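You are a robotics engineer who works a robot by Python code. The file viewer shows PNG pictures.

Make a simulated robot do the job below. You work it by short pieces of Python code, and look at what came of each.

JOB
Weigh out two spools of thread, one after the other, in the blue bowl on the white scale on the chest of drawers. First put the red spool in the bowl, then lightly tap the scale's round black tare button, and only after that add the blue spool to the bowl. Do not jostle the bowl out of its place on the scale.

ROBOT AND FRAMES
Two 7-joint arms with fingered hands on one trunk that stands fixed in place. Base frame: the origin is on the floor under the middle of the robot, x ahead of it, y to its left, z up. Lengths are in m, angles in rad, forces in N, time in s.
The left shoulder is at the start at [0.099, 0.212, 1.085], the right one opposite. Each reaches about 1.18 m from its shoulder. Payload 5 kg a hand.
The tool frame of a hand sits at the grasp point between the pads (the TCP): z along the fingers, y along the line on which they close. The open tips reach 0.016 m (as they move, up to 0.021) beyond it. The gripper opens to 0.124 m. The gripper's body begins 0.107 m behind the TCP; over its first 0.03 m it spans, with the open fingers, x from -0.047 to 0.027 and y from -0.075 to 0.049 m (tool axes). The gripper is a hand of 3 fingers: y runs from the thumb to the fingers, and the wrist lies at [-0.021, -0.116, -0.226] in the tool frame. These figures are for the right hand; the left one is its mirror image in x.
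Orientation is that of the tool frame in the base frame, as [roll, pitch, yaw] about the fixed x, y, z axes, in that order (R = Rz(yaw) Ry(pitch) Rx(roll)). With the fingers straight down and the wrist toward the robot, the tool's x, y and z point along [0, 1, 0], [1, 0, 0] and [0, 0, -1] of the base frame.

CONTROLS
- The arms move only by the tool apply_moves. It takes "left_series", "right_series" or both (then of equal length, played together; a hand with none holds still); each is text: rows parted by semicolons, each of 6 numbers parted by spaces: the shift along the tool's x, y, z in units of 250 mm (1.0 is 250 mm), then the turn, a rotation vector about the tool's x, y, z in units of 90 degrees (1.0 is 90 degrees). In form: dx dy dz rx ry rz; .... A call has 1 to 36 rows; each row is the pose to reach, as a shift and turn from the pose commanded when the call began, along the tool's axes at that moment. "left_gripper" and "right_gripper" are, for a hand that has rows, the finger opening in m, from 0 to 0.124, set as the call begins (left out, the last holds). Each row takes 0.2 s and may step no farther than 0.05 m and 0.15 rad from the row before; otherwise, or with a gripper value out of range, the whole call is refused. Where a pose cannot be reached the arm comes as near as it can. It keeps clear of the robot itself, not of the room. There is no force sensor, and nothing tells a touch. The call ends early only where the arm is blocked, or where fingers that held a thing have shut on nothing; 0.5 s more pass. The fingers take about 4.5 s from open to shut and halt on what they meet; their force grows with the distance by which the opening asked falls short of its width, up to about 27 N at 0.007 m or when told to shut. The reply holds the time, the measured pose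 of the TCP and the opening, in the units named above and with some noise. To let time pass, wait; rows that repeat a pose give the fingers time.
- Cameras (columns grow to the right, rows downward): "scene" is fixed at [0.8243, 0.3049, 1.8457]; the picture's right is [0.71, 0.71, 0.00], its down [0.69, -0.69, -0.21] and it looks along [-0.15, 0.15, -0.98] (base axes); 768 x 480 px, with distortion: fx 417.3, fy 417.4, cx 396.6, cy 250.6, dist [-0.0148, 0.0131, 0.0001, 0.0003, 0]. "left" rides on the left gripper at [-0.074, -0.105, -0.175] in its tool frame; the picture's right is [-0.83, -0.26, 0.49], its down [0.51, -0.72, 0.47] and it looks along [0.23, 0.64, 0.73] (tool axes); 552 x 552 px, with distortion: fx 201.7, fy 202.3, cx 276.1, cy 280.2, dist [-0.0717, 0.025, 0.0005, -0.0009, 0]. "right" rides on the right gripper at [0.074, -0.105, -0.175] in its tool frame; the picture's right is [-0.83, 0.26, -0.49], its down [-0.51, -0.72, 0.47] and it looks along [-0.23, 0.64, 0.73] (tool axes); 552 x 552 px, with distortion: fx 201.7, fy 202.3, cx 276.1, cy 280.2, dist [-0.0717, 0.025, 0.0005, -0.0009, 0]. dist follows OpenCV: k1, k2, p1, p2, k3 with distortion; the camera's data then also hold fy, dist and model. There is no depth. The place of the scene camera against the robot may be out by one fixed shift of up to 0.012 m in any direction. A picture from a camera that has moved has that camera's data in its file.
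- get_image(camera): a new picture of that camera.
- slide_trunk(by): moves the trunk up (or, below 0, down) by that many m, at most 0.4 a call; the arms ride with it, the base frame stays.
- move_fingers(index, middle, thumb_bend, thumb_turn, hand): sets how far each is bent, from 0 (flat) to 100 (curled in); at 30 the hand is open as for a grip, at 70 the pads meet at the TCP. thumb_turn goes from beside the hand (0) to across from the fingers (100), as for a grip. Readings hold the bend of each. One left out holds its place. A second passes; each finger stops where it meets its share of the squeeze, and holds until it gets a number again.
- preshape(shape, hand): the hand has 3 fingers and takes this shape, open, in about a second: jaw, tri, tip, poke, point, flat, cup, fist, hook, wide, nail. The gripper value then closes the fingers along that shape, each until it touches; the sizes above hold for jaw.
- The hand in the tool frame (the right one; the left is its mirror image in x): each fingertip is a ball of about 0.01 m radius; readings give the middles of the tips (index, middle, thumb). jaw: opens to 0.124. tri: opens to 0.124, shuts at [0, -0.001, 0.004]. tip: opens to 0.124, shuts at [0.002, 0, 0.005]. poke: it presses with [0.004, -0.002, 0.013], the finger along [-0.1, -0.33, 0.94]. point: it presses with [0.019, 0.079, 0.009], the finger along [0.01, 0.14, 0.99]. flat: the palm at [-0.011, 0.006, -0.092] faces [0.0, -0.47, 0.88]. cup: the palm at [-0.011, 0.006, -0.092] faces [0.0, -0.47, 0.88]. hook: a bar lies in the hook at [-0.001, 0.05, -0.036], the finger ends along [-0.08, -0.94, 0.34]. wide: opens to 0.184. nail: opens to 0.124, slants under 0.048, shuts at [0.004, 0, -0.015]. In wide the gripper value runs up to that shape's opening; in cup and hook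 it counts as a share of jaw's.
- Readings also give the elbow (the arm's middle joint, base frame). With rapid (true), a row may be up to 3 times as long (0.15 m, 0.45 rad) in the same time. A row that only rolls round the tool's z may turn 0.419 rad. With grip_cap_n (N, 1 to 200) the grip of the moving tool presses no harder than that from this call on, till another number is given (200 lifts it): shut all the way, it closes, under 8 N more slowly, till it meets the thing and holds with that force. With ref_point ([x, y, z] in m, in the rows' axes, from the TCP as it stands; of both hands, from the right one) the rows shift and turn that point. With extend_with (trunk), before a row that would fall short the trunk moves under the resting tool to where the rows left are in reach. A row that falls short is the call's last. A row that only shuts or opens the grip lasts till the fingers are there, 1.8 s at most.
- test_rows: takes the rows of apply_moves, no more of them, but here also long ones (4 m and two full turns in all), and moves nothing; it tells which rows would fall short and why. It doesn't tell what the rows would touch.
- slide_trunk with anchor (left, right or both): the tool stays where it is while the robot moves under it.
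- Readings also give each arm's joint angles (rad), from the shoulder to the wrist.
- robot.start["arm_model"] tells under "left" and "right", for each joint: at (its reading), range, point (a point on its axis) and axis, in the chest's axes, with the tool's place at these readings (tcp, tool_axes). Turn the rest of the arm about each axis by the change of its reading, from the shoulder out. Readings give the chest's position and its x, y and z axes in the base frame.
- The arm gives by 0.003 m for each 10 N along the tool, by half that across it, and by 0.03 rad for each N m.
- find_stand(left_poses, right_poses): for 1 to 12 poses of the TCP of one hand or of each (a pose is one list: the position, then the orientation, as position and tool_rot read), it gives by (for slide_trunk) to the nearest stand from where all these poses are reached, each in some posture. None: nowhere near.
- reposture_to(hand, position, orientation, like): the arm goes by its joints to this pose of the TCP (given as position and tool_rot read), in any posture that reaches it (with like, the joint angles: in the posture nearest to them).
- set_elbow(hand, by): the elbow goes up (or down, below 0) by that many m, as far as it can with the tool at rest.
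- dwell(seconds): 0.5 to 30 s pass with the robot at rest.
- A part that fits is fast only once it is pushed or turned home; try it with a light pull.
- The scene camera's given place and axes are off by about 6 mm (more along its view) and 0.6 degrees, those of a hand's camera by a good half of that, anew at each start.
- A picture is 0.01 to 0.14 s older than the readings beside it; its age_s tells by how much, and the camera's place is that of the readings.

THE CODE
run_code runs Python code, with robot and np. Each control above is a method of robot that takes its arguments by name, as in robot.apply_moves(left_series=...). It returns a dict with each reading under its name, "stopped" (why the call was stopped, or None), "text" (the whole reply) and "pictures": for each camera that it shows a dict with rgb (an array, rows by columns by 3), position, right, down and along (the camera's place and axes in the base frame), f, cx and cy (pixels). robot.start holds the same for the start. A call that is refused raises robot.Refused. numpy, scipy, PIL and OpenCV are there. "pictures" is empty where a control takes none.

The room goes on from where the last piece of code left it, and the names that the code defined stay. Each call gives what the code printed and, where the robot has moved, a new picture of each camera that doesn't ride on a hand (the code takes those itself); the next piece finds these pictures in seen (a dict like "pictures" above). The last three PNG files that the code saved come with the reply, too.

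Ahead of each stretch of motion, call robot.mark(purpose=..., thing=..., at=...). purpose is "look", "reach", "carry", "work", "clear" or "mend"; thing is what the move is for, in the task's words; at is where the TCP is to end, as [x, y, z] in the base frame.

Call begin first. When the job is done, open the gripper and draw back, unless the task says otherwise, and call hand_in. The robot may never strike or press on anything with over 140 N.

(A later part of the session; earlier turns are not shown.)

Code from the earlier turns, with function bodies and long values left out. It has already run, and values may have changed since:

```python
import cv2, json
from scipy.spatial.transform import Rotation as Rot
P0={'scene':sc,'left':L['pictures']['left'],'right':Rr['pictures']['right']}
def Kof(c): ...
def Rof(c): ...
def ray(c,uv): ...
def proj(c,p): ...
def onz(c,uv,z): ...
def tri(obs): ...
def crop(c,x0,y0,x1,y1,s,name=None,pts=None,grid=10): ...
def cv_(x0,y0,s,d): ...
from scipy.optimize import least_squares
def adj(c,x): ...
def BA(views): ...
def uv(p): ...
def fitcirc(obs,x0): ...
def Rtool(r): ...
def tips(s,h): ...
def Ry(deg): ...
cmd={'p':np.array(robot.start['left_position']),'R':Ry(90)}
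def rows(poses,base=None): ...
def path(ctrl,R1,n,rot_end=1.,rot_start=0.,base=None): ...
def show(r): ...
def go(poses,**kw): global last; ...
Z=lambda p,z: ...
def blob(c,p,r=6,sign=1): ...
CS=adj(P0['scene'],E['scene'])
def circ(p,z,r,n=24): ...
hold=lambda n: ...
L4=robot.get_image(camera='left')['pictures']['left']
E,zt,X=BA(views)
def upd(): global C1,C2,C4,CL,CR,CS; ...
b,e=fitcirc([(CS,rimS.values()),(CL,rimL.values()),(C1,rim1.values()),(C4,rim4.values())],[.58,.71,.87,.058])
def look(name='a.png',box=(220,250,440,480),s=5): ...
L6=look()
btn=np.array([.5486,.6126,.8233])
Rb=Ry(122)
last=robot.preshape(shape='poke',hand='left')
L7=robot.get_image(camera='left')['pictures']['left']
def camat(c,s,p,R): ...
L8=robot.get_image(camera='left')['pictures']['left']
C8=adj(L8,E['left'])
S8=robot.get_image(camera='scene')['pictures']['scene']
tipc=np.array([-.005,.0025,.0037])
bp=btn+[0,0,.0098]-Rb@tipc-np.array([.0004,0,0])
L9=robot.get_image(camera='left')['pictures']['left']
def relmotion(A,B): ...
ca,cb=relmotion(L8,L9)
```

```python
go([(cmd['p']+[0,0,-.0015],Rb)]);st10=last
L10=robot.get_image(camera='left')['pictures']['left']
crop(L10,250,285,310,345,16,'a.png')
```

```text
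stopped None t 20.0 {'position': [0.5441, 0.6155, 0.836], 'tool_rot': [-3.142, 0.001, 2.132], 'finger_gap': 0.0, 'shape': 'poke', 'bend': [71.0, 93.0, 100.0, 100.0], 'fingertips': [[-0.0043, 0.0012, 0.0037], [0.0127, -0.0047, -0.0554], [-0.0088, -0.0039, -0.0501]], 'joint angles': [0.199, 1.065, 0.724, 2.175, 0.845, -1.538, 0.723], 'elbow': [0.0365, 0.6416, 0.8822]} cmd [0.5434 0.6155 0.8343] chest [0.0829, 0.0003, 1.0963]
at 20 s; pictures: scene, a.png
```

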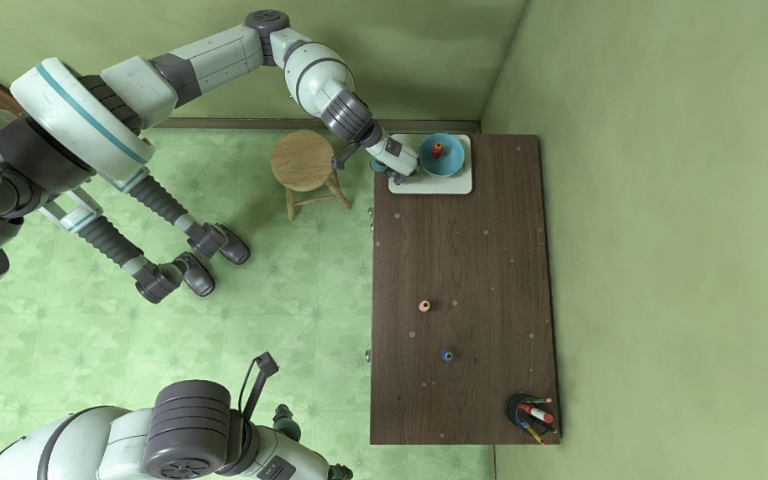

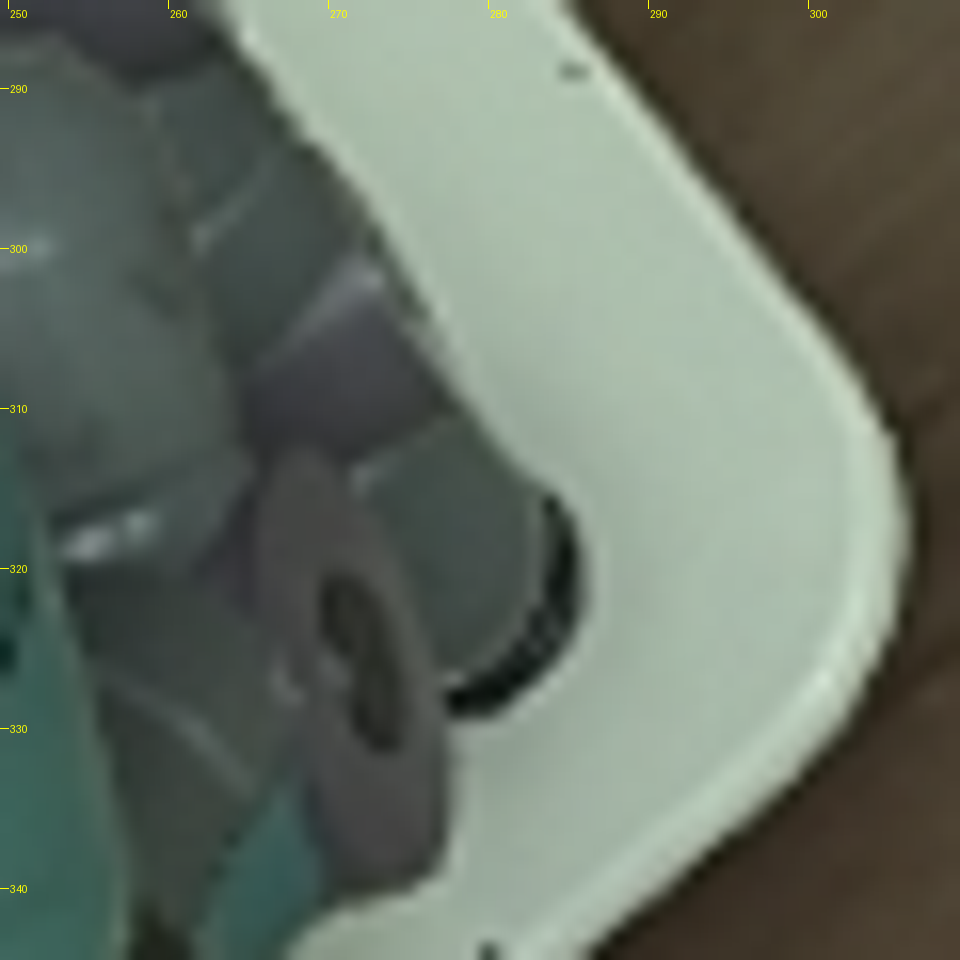

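```python
ca,cb=relmotion(L9,L10)
def shift(A,B,pts,w=13):
    ga=cv2.cvtColor(A['rgb'],cv2.COLOR_RGB2GRAY);gb=cv2.cvtColor(B['rgb'],cv2.COLOR_RGB2GRAY)
    p=np.array(pts,np.float32);q,s,_=cv2.calcOpticalFlowPyrLK(ga,gb,p,None,winSize=(w,w),maxLevel=0);return (q-p).round(2)
print('finger',shift(L9,L10,[(273,305),(272,312),(266,297),(256,317)]).tolist(),shift(L8,L9,[(273,305),(272,312),(266,297),(256,317)]).tolist())
```

```text
181 med res 0.057846556015306305 cam d [-0.00034 -0.00022 -0.00068] tcp d [-4.0e-05 -1.2e-04 -5.3e-04] rot [ 0.0006 -0.0017 -0.0001] sd [8.0e-05 1.3e-04 1.3e-04 3.8e-04 4.2e-04 3.1e-04]
finger [[0.15000000596046448, -0.14000000059604645], [0.3100000023841858, 0.11999999731779099], [0.14000000059604645, -0.03999999910593033], [-0.009999999776482582, -0.03999999910593033]] [[0.15000000596046448, 0.20999999344348907], [0.17000000178813934, 0.25999999046325684], [0.14000000059604645, 0.2199999988079071], [0.029999999329447746, 0.28999999165534973]]
at 20 s; pictures: none, as the robot has not moved
```

```python
p0=cmd['p'].copy();dirb=Z(X['blue']-p0,0);dirb/=np.linalg.norm(dirb)
mid=Z(p0+.10*dirb,.925)
go([(p0+[0,0,-.0007],Rb)])
robot.mark(purpose='clear',thing='tare button',at=mid.tolist())
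go(path([Z(p0,.905),mid],Ry(116),7,rot_start=.2))
L11=robot.get_image(camera='left')['pictures']['left'];S11=robot.get_image(camera='scene')['pictures']['scene'];st11=last
crop(L11,0,0,552,552,2,'a.png',grid=50)
crop(S11,365,125,485,215,9,'b.png',proj(CS,circ(b,b[2],b[3])))
```

```text
stopped None t 20.5 {'position': [0.5435, 0.6149, 0.8345], 'tool_rot': [-3.142, 0.001, 2.132], 'finger_gap': 0.0, 'shape': 'poke', 'bend': [71.0, 93.0, 100.0, 100.0], 'fingertips': [[-0.0063, 0.0002, 0.0043], [0.0127, -0.0047, -0.0554], [-0.0074, -0.0049, -0.0495]], 'joint angles': [0.199, 1.061, 0.723, 2.175, 0.841, -1.536, 0.723], 'elbow': [0.0329, 0.6406, 0.8833]} cmd [0.5434 0.6155 0.8336] chest [0.0828, 0.0003, 1.0963]
stopped None t 22.4 {'position': [0.6286, 0.5635, 0.9265], 'tool_rot': [-3.14, -0.003, 2.031], 'finger_gap': 0.0, 'shape': 'poke', 'bend': [71.0, 93.0, 100.0, 100.0], 'fingertips': [[-0.0063, 0.0002, 0.0043], [0.0127, -0.0047, -0.0554], [-0.0083, -0.0038, -0.0503]], 'joint angles': [0.375, 1.442, 0.497, 2.077, 1.072, -1.433, 0.883], 'elbow': [0.1204, 0.6871, 1.0341]} cmd [0.6302 0.5657 0.925 ] chest [0.0829, 0.0005, 1.0963]
at 22 s; pictures: scene, a.png, b.png
```

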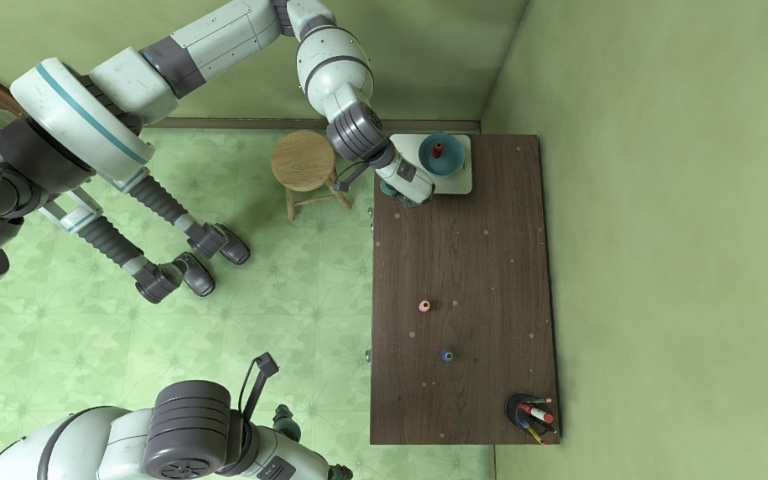

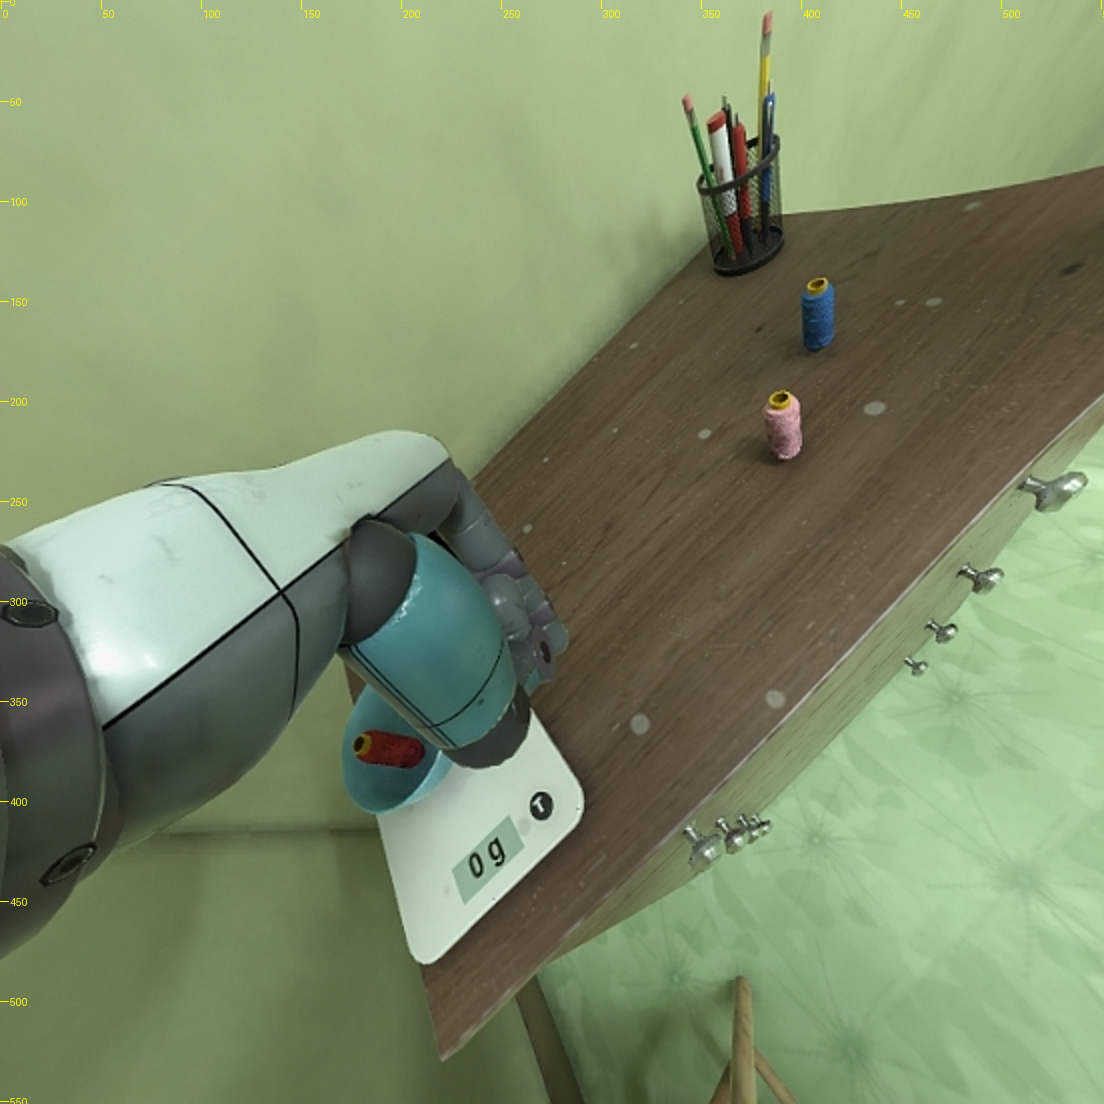

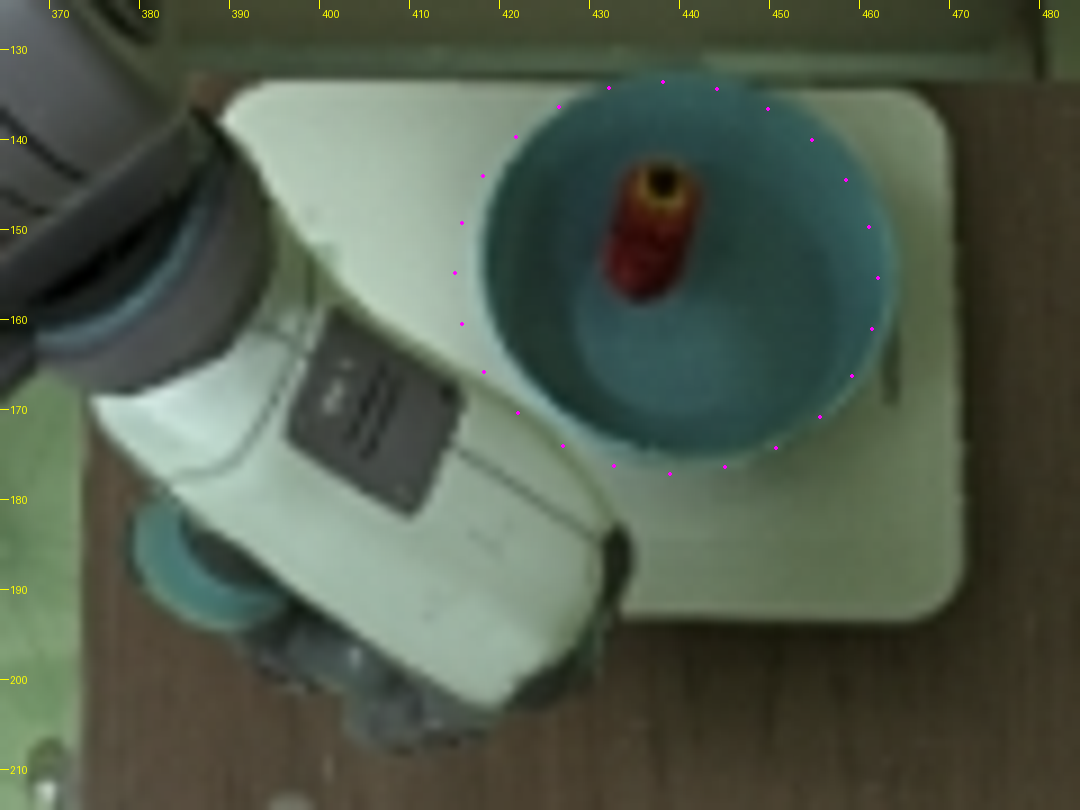

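```python
from scipy.ndimage import map_coordinates
def rimfit(c,x0,z,skip=None):
    im=c['rgb'].astype(float);bl=(im[...,2]-im[...,0])/(im[...,2]+im[...,0]+1)
    P=[]
    for a in np.linspace(0,2*np.pi,72,endpoint=False):
        r=np.linspace(.048,.075,80);W=np.c_[x0[0]+r*np.cos(a),x0[1]+r*np.sin(a),np.full(80,z)]
        q=proj(c,W);s=map_coordinates(bl,[q[:,1],q[:,0]],order=1)
        i,o=s[:8].mean(),s[-8:].mean()
        if i<.12 or o>.03: continue
        k=np.where(s>(i+o)/2)[0][-1];P.append(W[k,:2])
    P=np.array(P);r=least_squares(lambda x:np.linalg.norm(P-x[:2],axis=1)-x[2],[x0[0],x0[1],.06],loss='cauchy',f_scale=.001)
    return r.x.round(4),len(P)
for n,c in(('start',P0['scene']),('S8 (before tap)',S8),('S11',S11)): print(n,rimfit(adj(c,E['scene']),b,b[2]))
for n,c in(('L4',L4),('L6 released',L6)): print(n,rimfit(adj(c,E['left']),b,b[2]))
C11=adj(L11,E['left'])
crop(C11,160,325,250,415,12,'a.png',proj(C11,circ(b,b[2],b[3])))
crop(C11,340,125,480,240,8,'b.png',proj(C11,list(X.values())))
```

```text
start (array([0.5841, 0.7256, 0.0593]), 72)
S8 (before tap) (array([0.5854, 0.7326, 0.0598]), 69)
S11 (array([0.5855, 0.7321, 0.059 ]), 72)
L4 (array([0.5836, 0.7264, 0.06  ]), 48)
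L6 released (array([0.5834, 0.7278, 0.0606]), 39)
at 22 s; pictures: a.png, b.png
```

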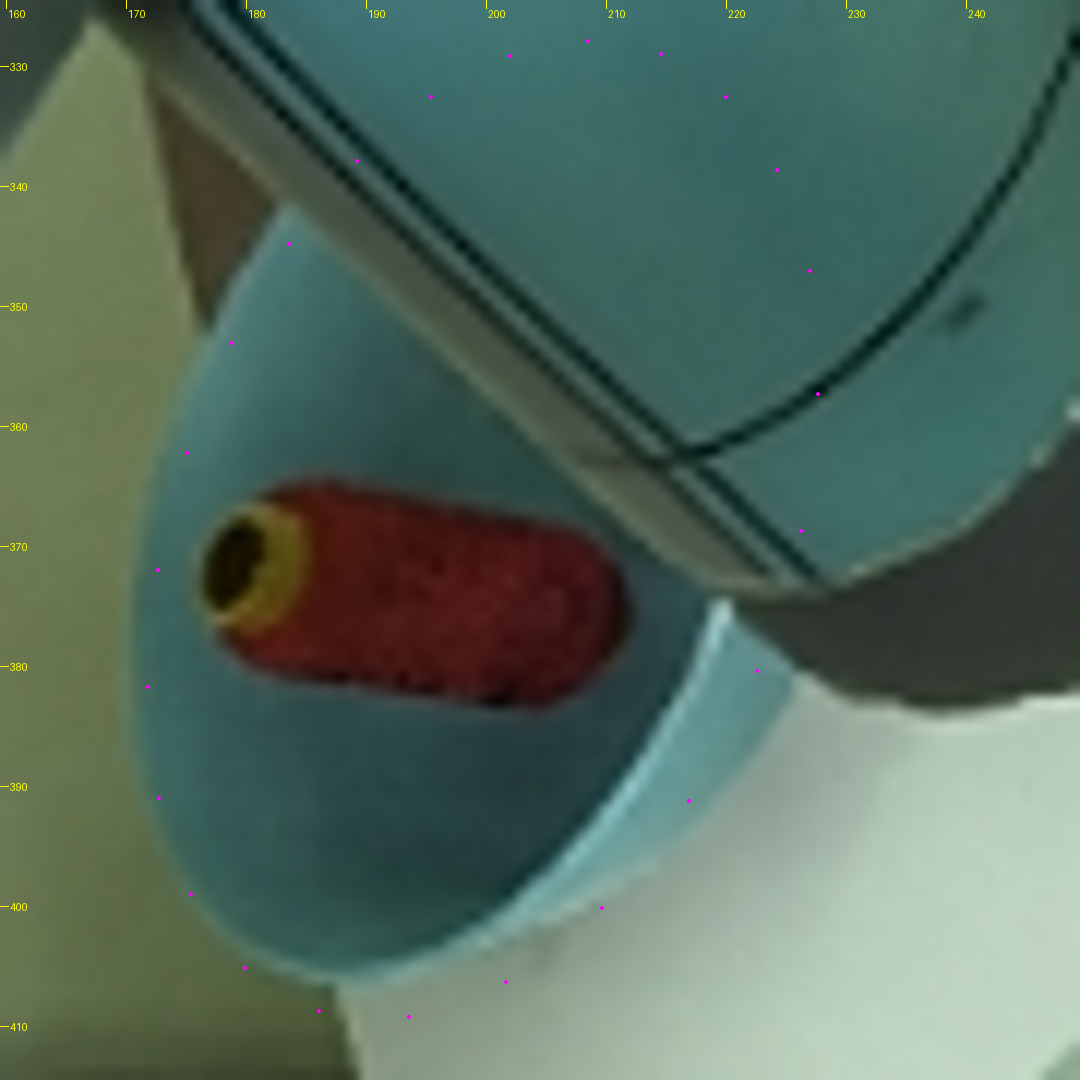

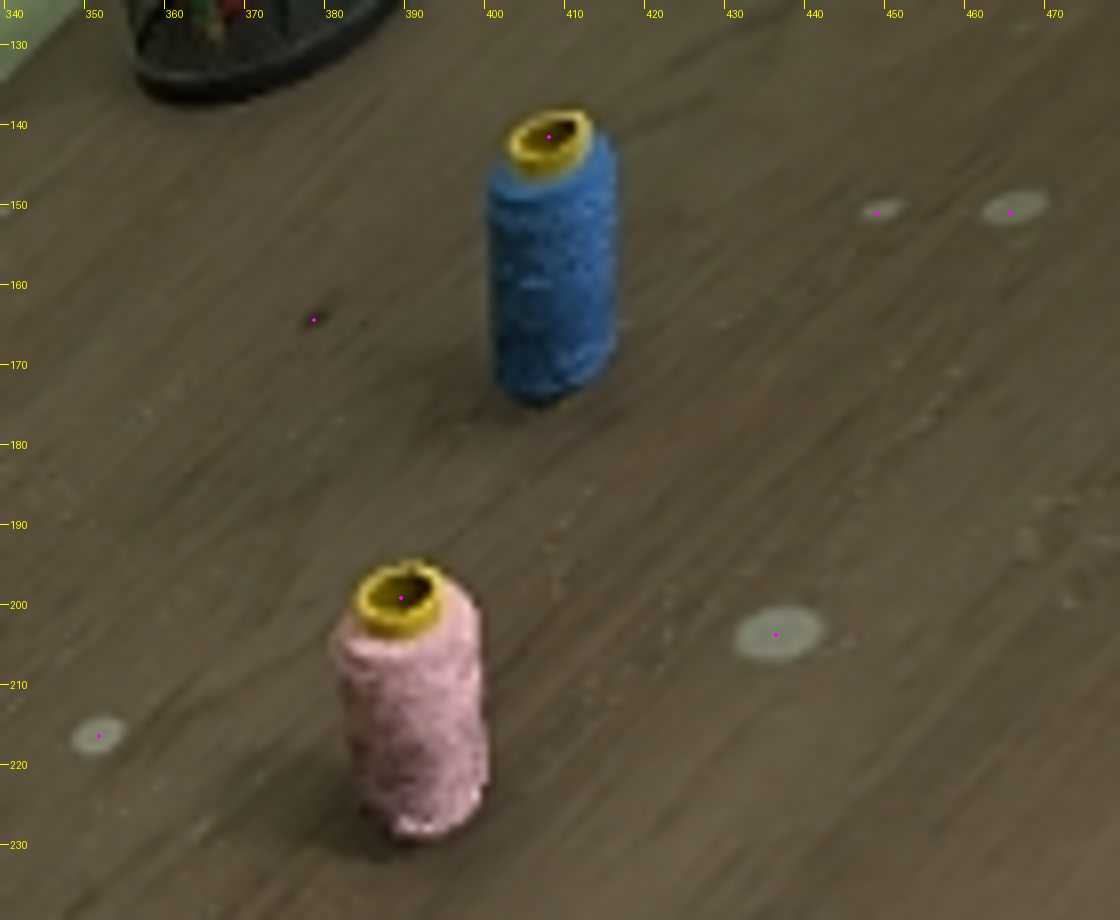

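```python
Rg=Ry(112)
offs=np.array([.0045,.001,0])
g=Z(X['blue']-Rg@offs,.8455)
robot.mark(purpose='reach',thing='blue spool',at=g.tolist())
pp=path([Z(g-.04*dirb,.955),Z(g,.90)],Rg,13)
t=robot.test_rows(left_series=rows(pp))['text'];print(t)
assert t.startswith('every')
last=robot.preshape(shape='jaw',hand='left');show(last)
go(pp,left_gripper=.056);st12=last
L12=robot.get_image(camera='left')['pictures']['left'];C12=adj(L12,E['left']);S12=robot.get_image(camera='scene')['pictures']['scene']
crop(C12,220,260,340,380,9,'a.png',np.r_[proj(C12,circ(X['blue'],X['blue'][2],.007)),proj(C12,tips(last,'left'))])
crop(S12,365,125,485,215,9,'b.png')
```

```text
every row is in reach
left fingertips at the last pose, as now bent (base frame): [[0.948, 0.376, 0.896], [0.937, 0.391, 0.956], [0.945, 0.371, 0.95]]
stopped None t 23.3 {'position': [0.6291, 0.5633, 0.9261], 'tool_rot': [3.141, -0.001, 2.031], 'finger_gap': 0.1119, 'shape': 'jaw', 'bend': [32.0, 35.0, 35.0, 98.0], 'fingertips': [[-0.0073, 0.0703, 0.0041], [0.0151, 0.0634, 0.0055], [-0.0001, -0.0688, 0.0027]], 'joint angles': [0.375, 1.442, 0.497, 2.077, 1.072, -1.429, 0.883], 'elbow': [0.118, 0.6892, 1.0337]} cmd [0.6302 0.5657 0.925 ] chest [0.083, 0.0004, 1.0963]
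stopped None t 26.4 {'position': [0.9455, 0.3798, 0.9005], 'tool_rot': [-3.141, -0.002, 1.953], 'finger_gap': 0.056, 'shape': 'jaw', 'bend': [52.0, 52.0, 52.0, 100.0], 'fingertips': [[-0.0079, 0.0378, 0.0044], [0.0151, 0.0374, 0.0051], [-0.0001, -0.0394, 0.0045]], 'joint angles': [-0.4, 2.423, 0.75, 1.412, 1.443, -0.866, 1.143], 'elbow': [0.4368, 0.5083, 1.2539]} cmd [0.9457 0.3806 0.9   ] chest [0.0827, 0.0002, 1.0962]
at 26 s; pictures: scene, a.png, b.png
```

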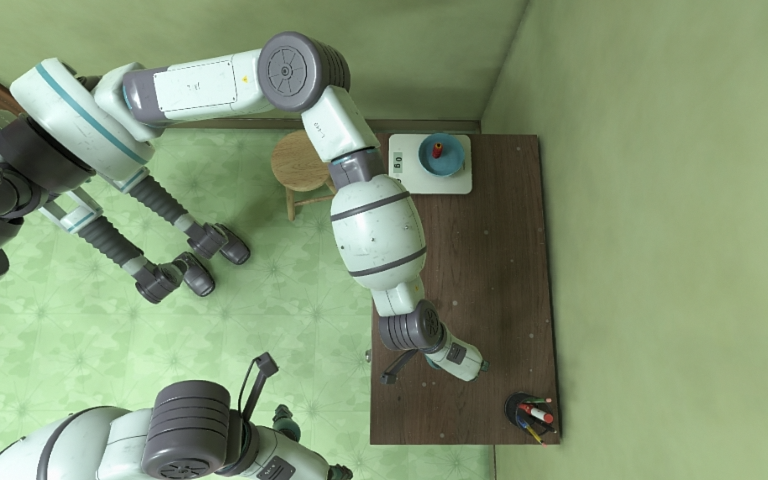

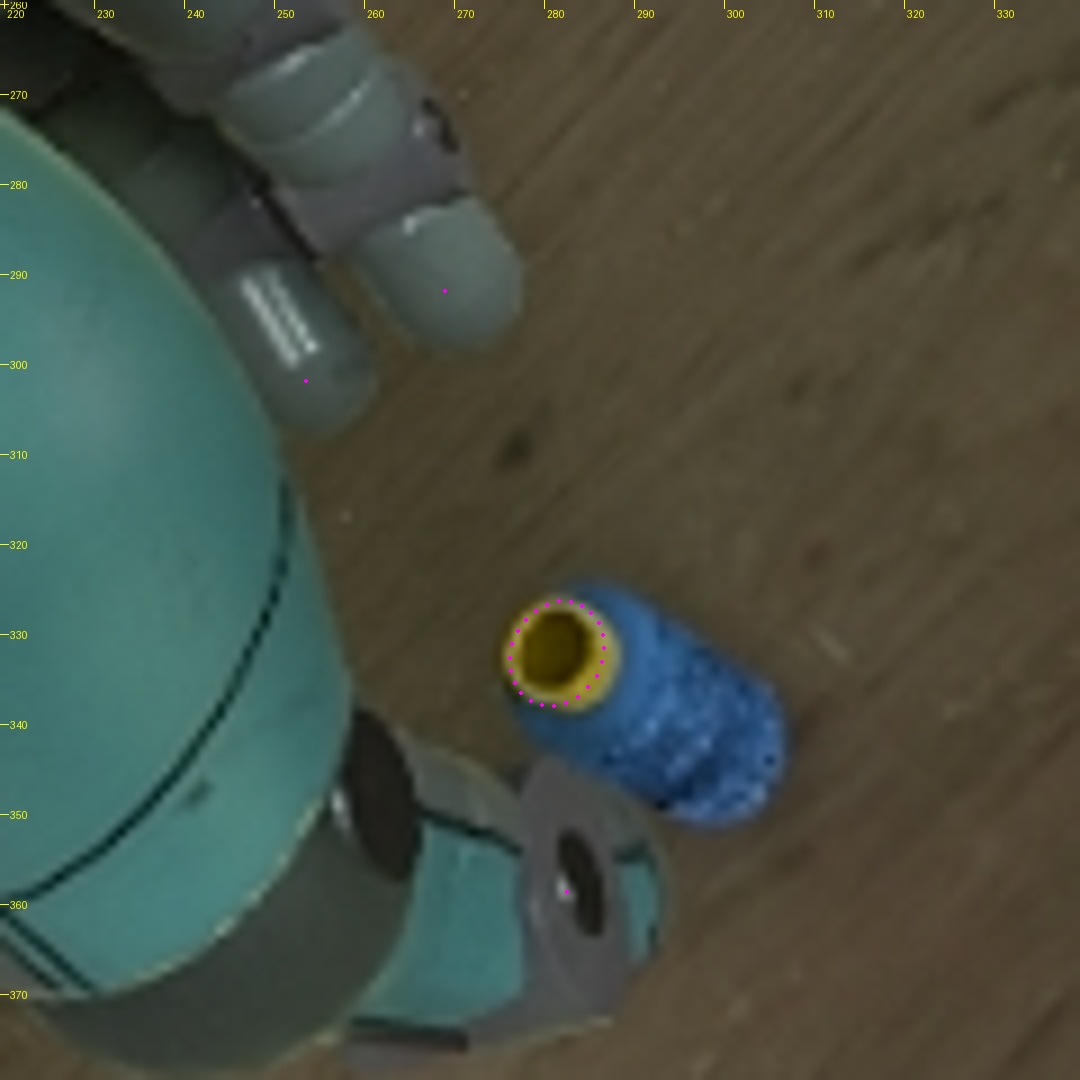

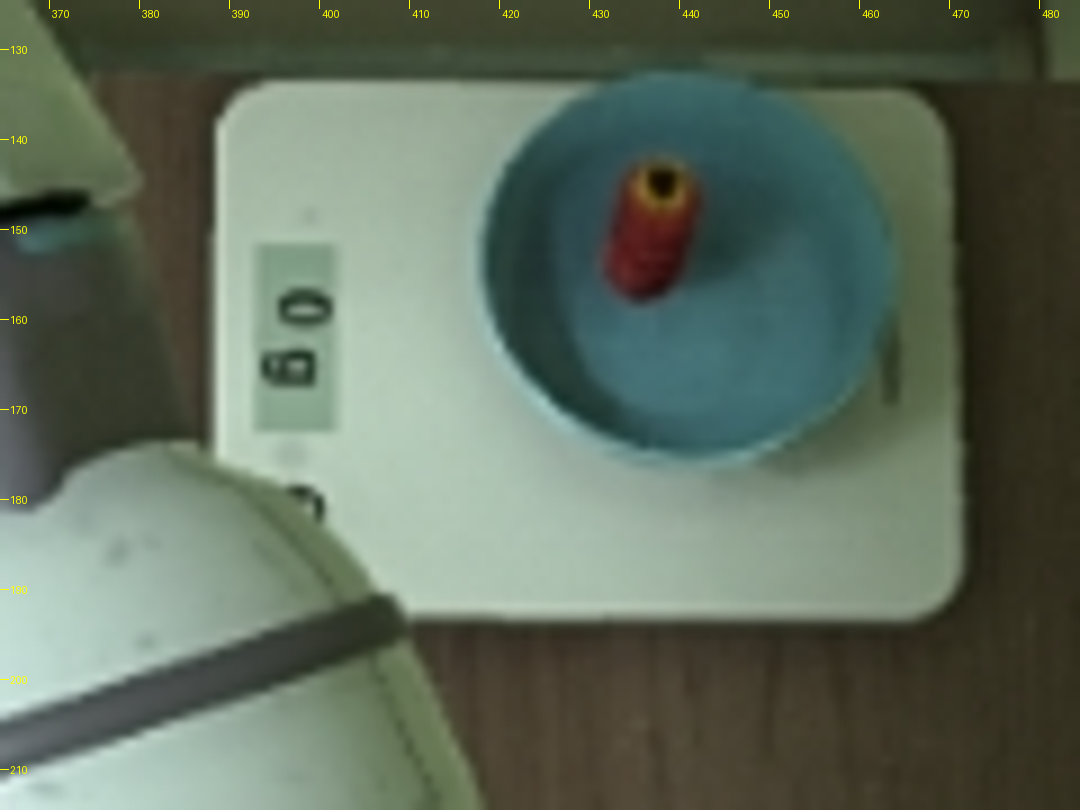

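```python
g=Z(g,.8475)
robot.mark(purpose='reach',thing='blue spool',at=g.tolist())
go(path([g],Rg,5),left_gripper=.044)
L13=robot.get_image(camera='left')['pictures']['left']
go(hold(1),left_gripper=0.0,grip_cap_n=7);st14=last
L14=robot.get_image(camera='left')['pictures']['left'];C14=adj(L14,E['left'])
crop(L13,230,280,310,360,10,'a.png',proj(adj(L13,E['left']),circ(X['blue'],X['blue'][2],.007)))
crop(C14,230,280,310,360,10,'b.png',np.r_[proj(C14,circ(X['blue'],X['blue'][2],.007)),proj(C14,tips(last,'left'))])
red2,e=tri([(CS,(365+663/9-.5,125+182/9-.5)),(C11,(160+235/12-.5,325+565/12-.5))]);print(red2,e)
print(rimfit(adj(S12,E['scene']),[.5855,.732],b[2]))
```

```text
stopped None t 27.7 {'position': [0.9455, 0.3804, 0.8474], 'tool_rot': [-3.139, -0.002, 1.953], 'finger_gap': 0.0439, 'shape': 'jaw', 'bend': [56.0, 56.0, 56.0, 100.0], 'fingertips': [[-0.0076, 0.0312, 0.0046], [0.015, 0.0316, 0.0051], [-0.0004, -0.0331, 0.0039]], 'joint angles': [-0.494, 2.403, 0.798, 1.415, 1.346, -0.846, 1.201], 'elbow': [0.4463, 0.5149, 1.222]} cmd [0.9457 0.3806 0.8475] chest [0.0829, 0.0003, 1.0966]
stopped None t 29.4 {'position': [0.9456, 0.3804, 0.8471], 'tool_rot': [-3.139, -0.001, 1.953], 'finger_gap': 0.0129, 'shape': 'jaw', 'bend': [68.0, 64.0, 65.0, 100.0], 'fingertips': [[-0.0079, 0.0129, 0.0049], [0.0152, 0.0183, 0.0051], [0.0002, -0.0189, 0.0035]], 'joint angles': [-0.496, 2.402, 0.798, 1.415, 1.346, -0.846, 1.201], 'elbow': [0.4463, 0.5149, 1.222]} cmd [0.9457 0.3806 0.8475] chest [0.0829, 0.0004, 1.0966]
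[0.56987728 0.73448311 0.88836203] [0.0004, 0.0004]
(array([0.5854, 0.7321, 0.0591]), 72)
at 29 s; pictures: scene, a.png, b.png
```

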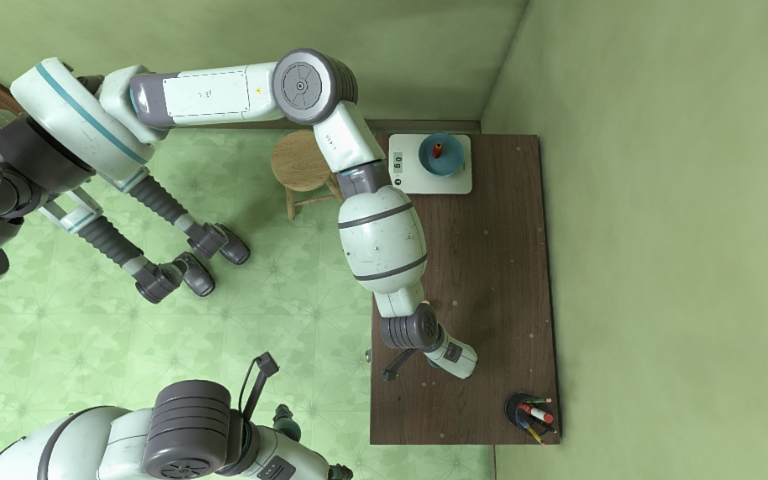

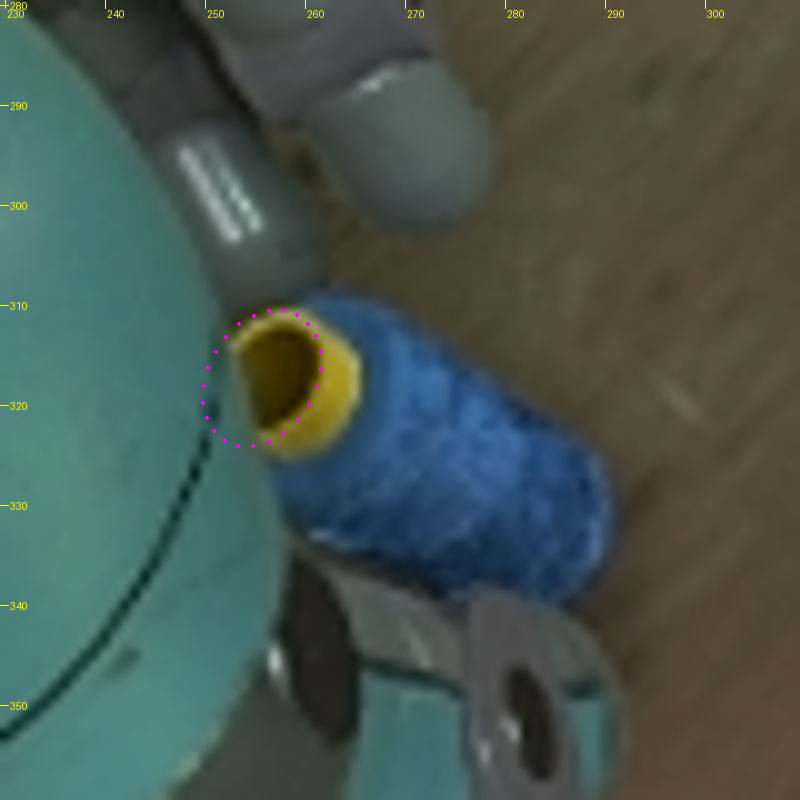

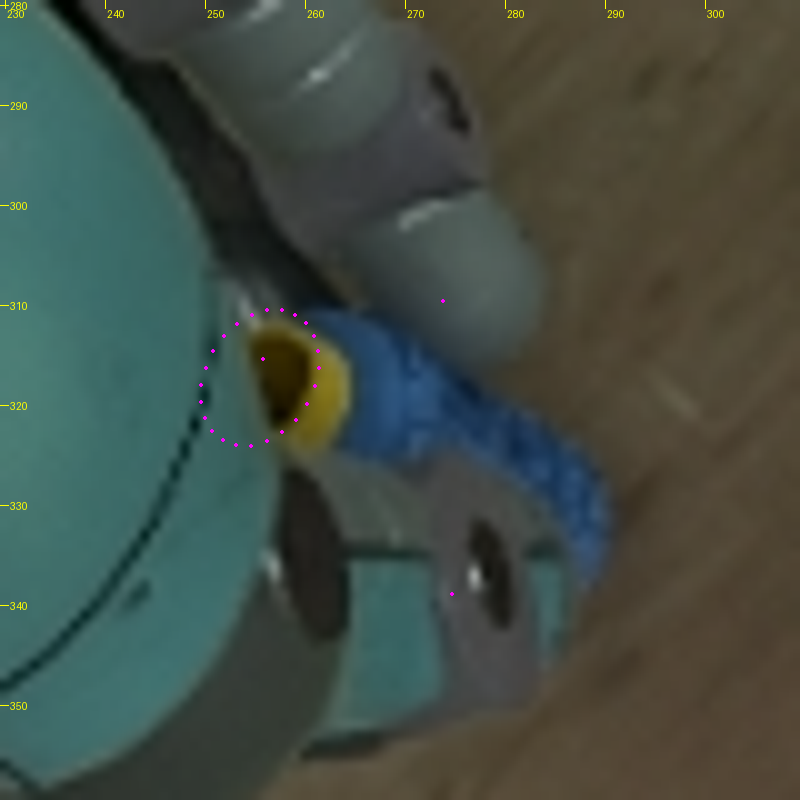

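```python
bc2=np.array([.5852,.7320,0]);d=Z(bc2-red2,0);d/=np.linalg.norm(d)
blueT=bc2+.017*d;Rp=Ry(152);inh=np.array([.005,.001,0])
pl2=blueT-Rp@inh;print(blueT,pl2)
robot.mark(purpose='carry',thing='blue spool',at=Z(pl2,.8725).tolist())
pp=path([Z(g,.90),Z(g,.975),Z(pl2,.995),Z(pl2,.945)],Rp,22,rot_start=.12,rot_end=.95)
for p,_ in pp: print(p.round(3))
t=robot.test_rows(left_series=rows(pp))['text'];print(t)
assert t.startswith('every')
go(pp);st15=last
L15=robot.get_image(camera='left')['pictures']['left'];C15=adj(L15,E['left']);S15=robot.get_image(camera='scene')['pictures']['scene']
crop(C15,235,295,345,405,10,'a.png',proj(C15,np.r_[circ(red2,red2[2],.007),circ(red2,.842,.0125),circ(bc2,.828,.0285),circ(bc2,b[2],.06)]))
crop(S15,365,105,485,215,8,'b.png')
print(rimfit(C15,bc2,b[2]))
```

```text
[0.60198108 0.72928056 0.        ] [ 6.05926347e-01  7.26050255e-01 -1.22464680e-19]
[0.946 0.381 0.851]
[0.946 0.381 0.86 ]
[0.946 0.381 0.875]
[0.946 0.381 0.895]
[0.946 0.381 0.921]
[0.941 0.385 0.949]
[0.919 0.408 0.963]
[0.893 0.434 0.971]
[0.865 0.462 0.976]
[0.836 0.492 0.98 ]
[0.806 0.522 0.983]
[0.776 0.553 0.985]
[0.747 0.583 0.986]
[0.719 0.611 0.987]
[0.692 0.638 0.986]
[0.668 0.663 0.984]
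[0.647 0.684 0.98 ]
[0.63  0.702 0.974]
[0.616 0.715 0.966]
[0.609 0.723 0.956]
[0.606 0.726 0.948]
[0.606 0.726 0.945]
every row is in reach
left fingertips at the last pose, as now bent (base frame): [[0.619, 0.733, 0.94], [0.601, 0.749, 0.94], [0.597, 0.709, 0.941]]
stopped None t 34.1 {'position': [0.6055, 0.7248, 0.9457], 'tool_rot': [-3.14, 0.001, 2.654], 'finger_gap': 0.0138, 'shape': 'jaw', 'bend': [68.0, 65.0, 65.0, 100.0], 'fingertips': [[-0.0076, 0.0129, 0.0053], [0.0152, 0.0183, 0.0051], [0.0, -0.0177, 0.0024]], 'joint angles': [0.271, 1.449, 0.648, 1.852, 0.918, -1.656, 1.175], 'elbow': [0.1114, 0.689, 1.0412]} cmd [0.6059 0.7261 0.945 ] chest [0.0828, 0.0007, 1.0966]
(array([0.5853, 0.7343, 0.0598]), 56)
at 34 s; pictures: scene, a.png, b.png
```

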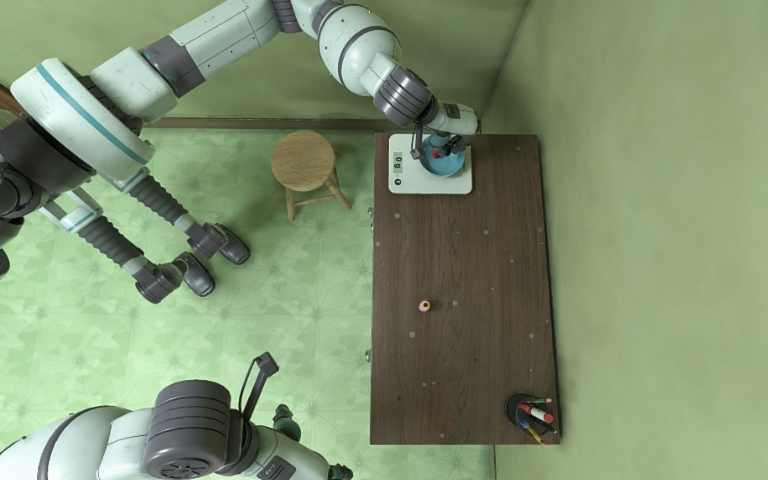

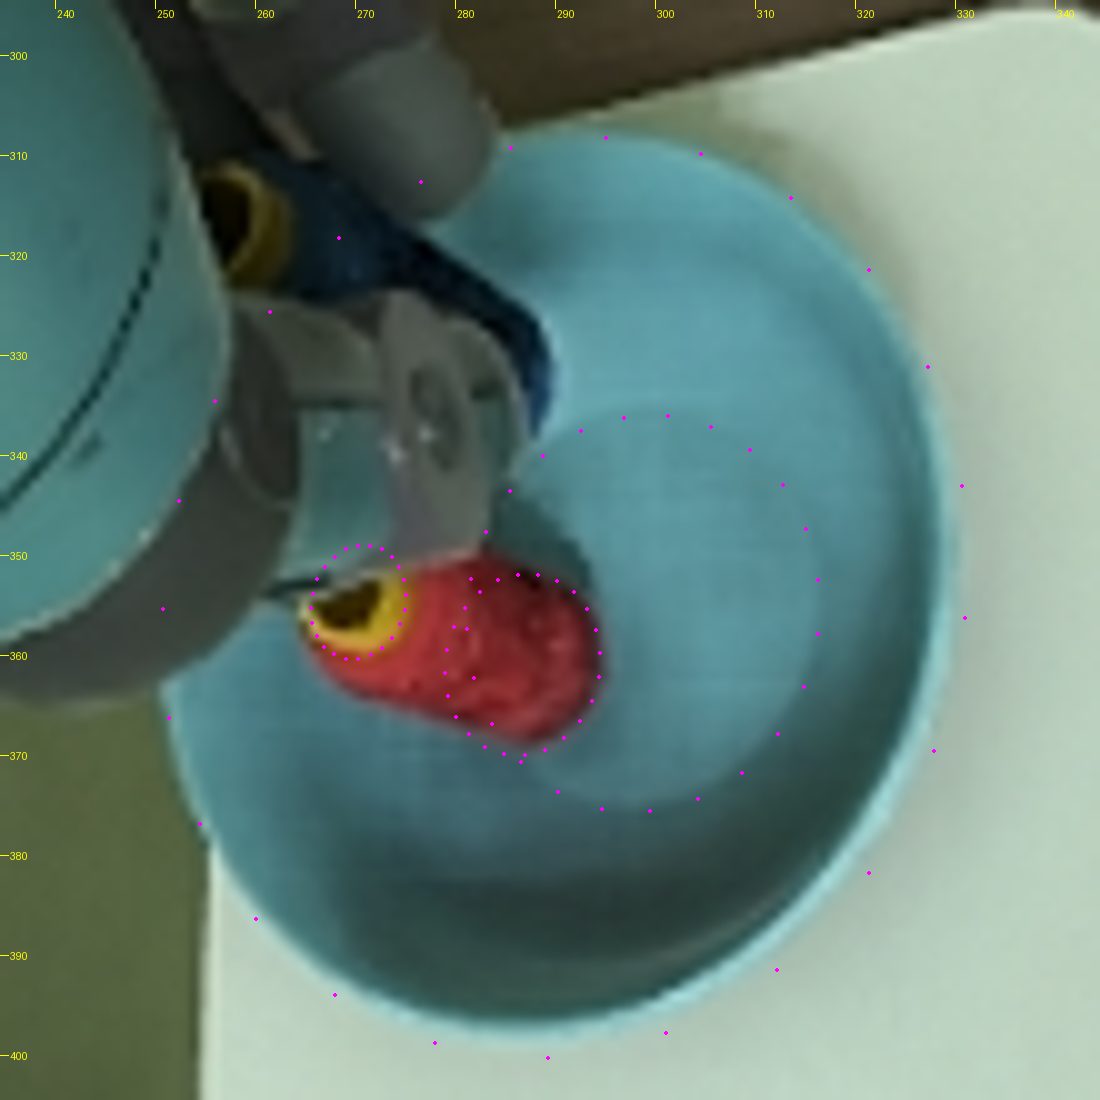

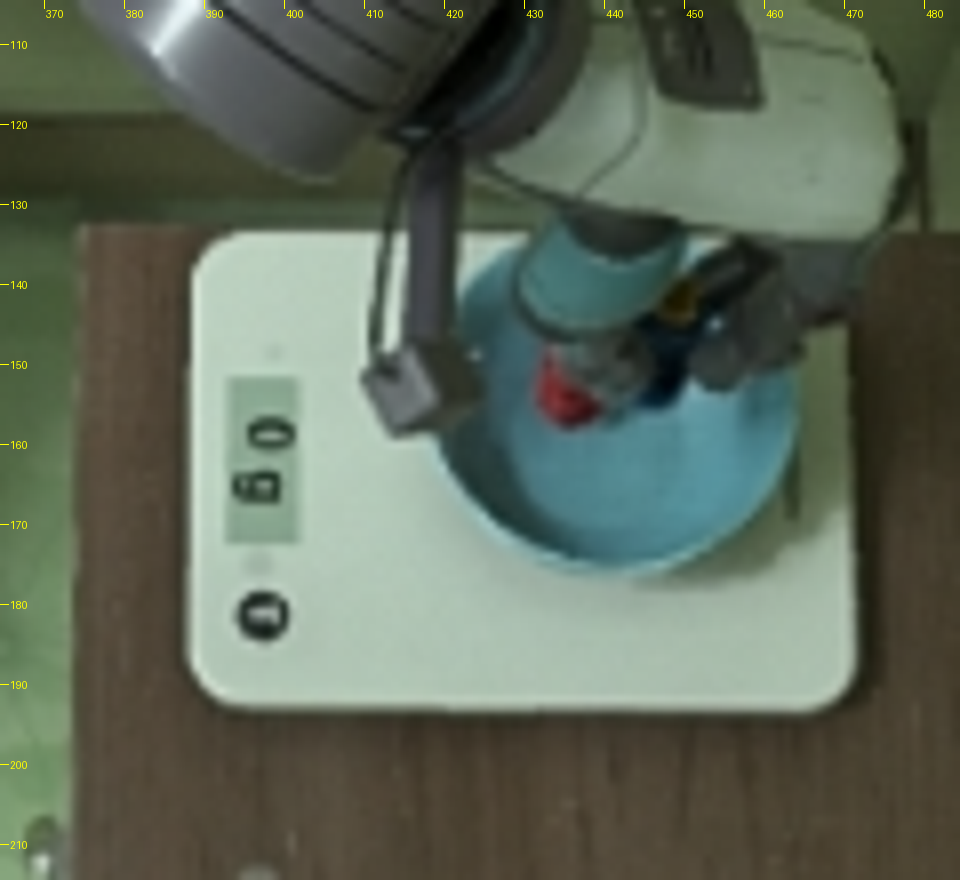

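```python
pl2=pl2+[.0002,.0025,0]
go(path([Z(pl2,.925),Z(pl2,.90),Z(pl2,.8728)],Rp,8))
L16=look(box=(200,260,420,500),s=4)
S16=robot.get_image(camera='scene')['pictures']['scene'];crop(S16,385,115,485,200,10,'b.png')
```

```text
stopped None t 36.2 {'position': [0.607, 0.7283, 0.8721], 'tool_rot': [-3.14, 0.001, 2.654], 'finger_gap': 0.012, 'shape': 'jaw', 'bend': [69.0, 65.0, 66.0, 100.0], 'fingertips': [[-0.0096, 0.012, 0.0049], [0.0152, 0.0183, 0.0051], [0.0001, -0.018, 0.0039]], 'joint angles': [0.19, 1.403, 0.606, 1.862, 0.855, -1.555, 1.223], 'elbow': [0.1019, 0.6864, 1.0143]} cmd [0.6061 0.7286 0.8728] chest [0.0829, 0.0007, 1.0963]
at 36 s; pictures: scene, a.png, b.png
```

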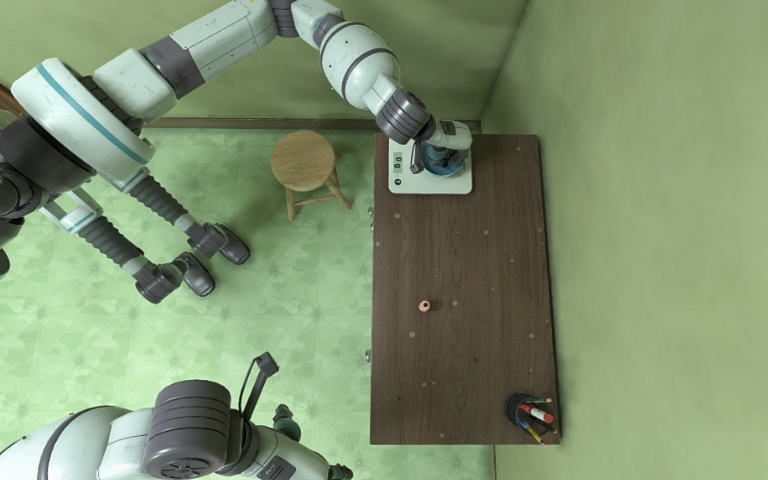

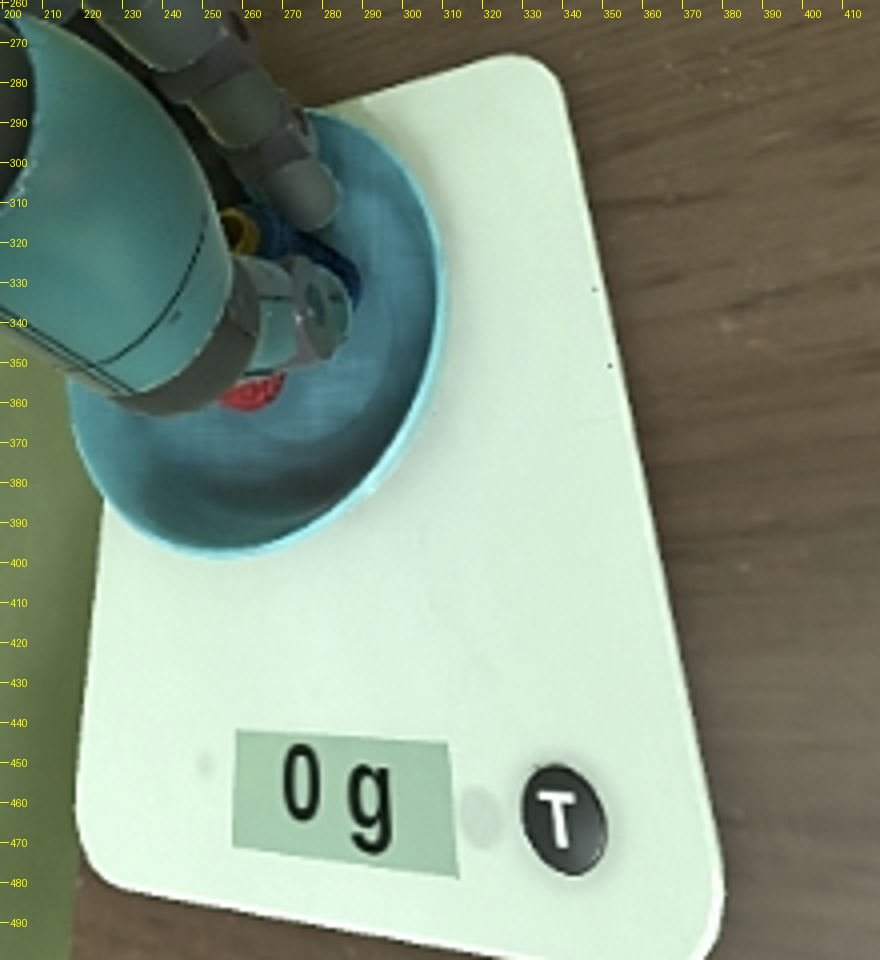

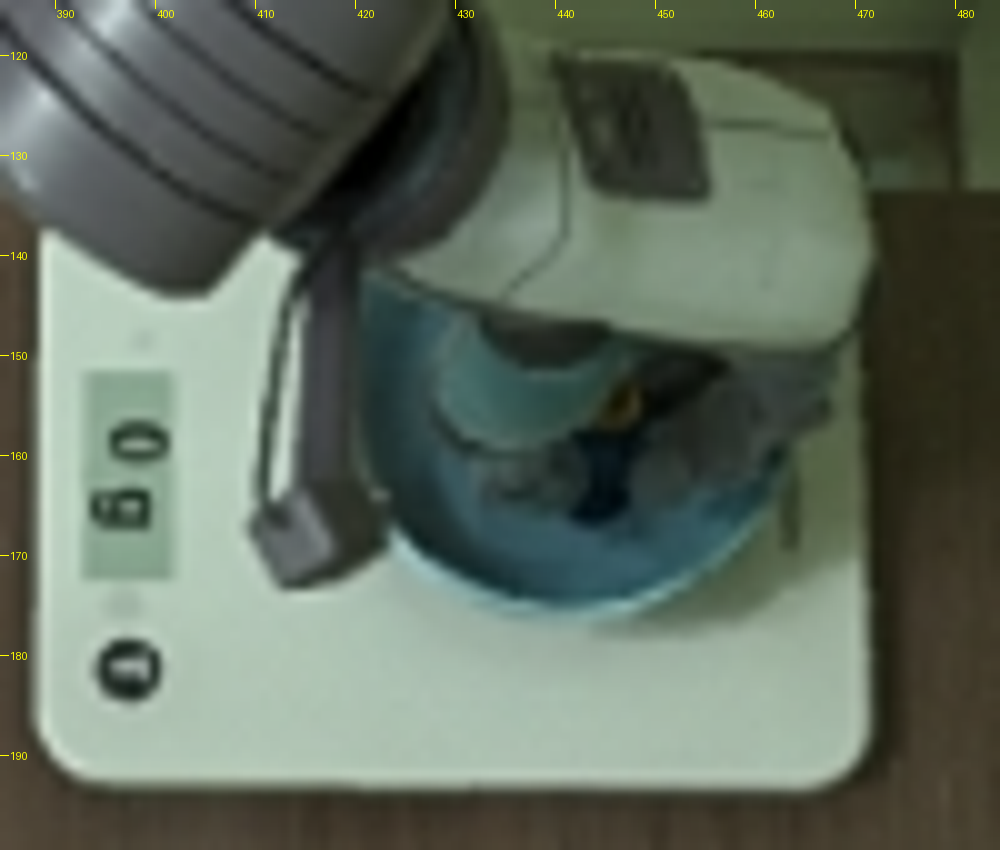

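```python
go([(cmd['p']+[-.0004,0,-.001],Rp)])
L17=look(box=(200,260,420,500),s=4)
```

```text
stopped None t 36.7 {'position': [0.6071, 0.7285, 0.8724], 'tool_rot': [-3.14, 0.001, 2.654], 'finger_gap': 0.0121, 'shape': 'jaw', 'bend': [69.0, 65.0, 66.0, 100.0], 'fingertips': [[-0.0096, 0.012, 0.0049], [0.0152, 0.0183, 0.0051], [-0.0005, -0.018, 0.0035]], 'joint angles': [0.19, 1.401, 0.604, 1.862, 0.855, -1.553, 1.223], 'elbow': [0.1019, 0.6864, 1.0143]} cmd [0.6057 0.7286 0.8718] chest [0.0828, 0.0007, 1.0963]
at 37 s; pictures: scene, a.png
```

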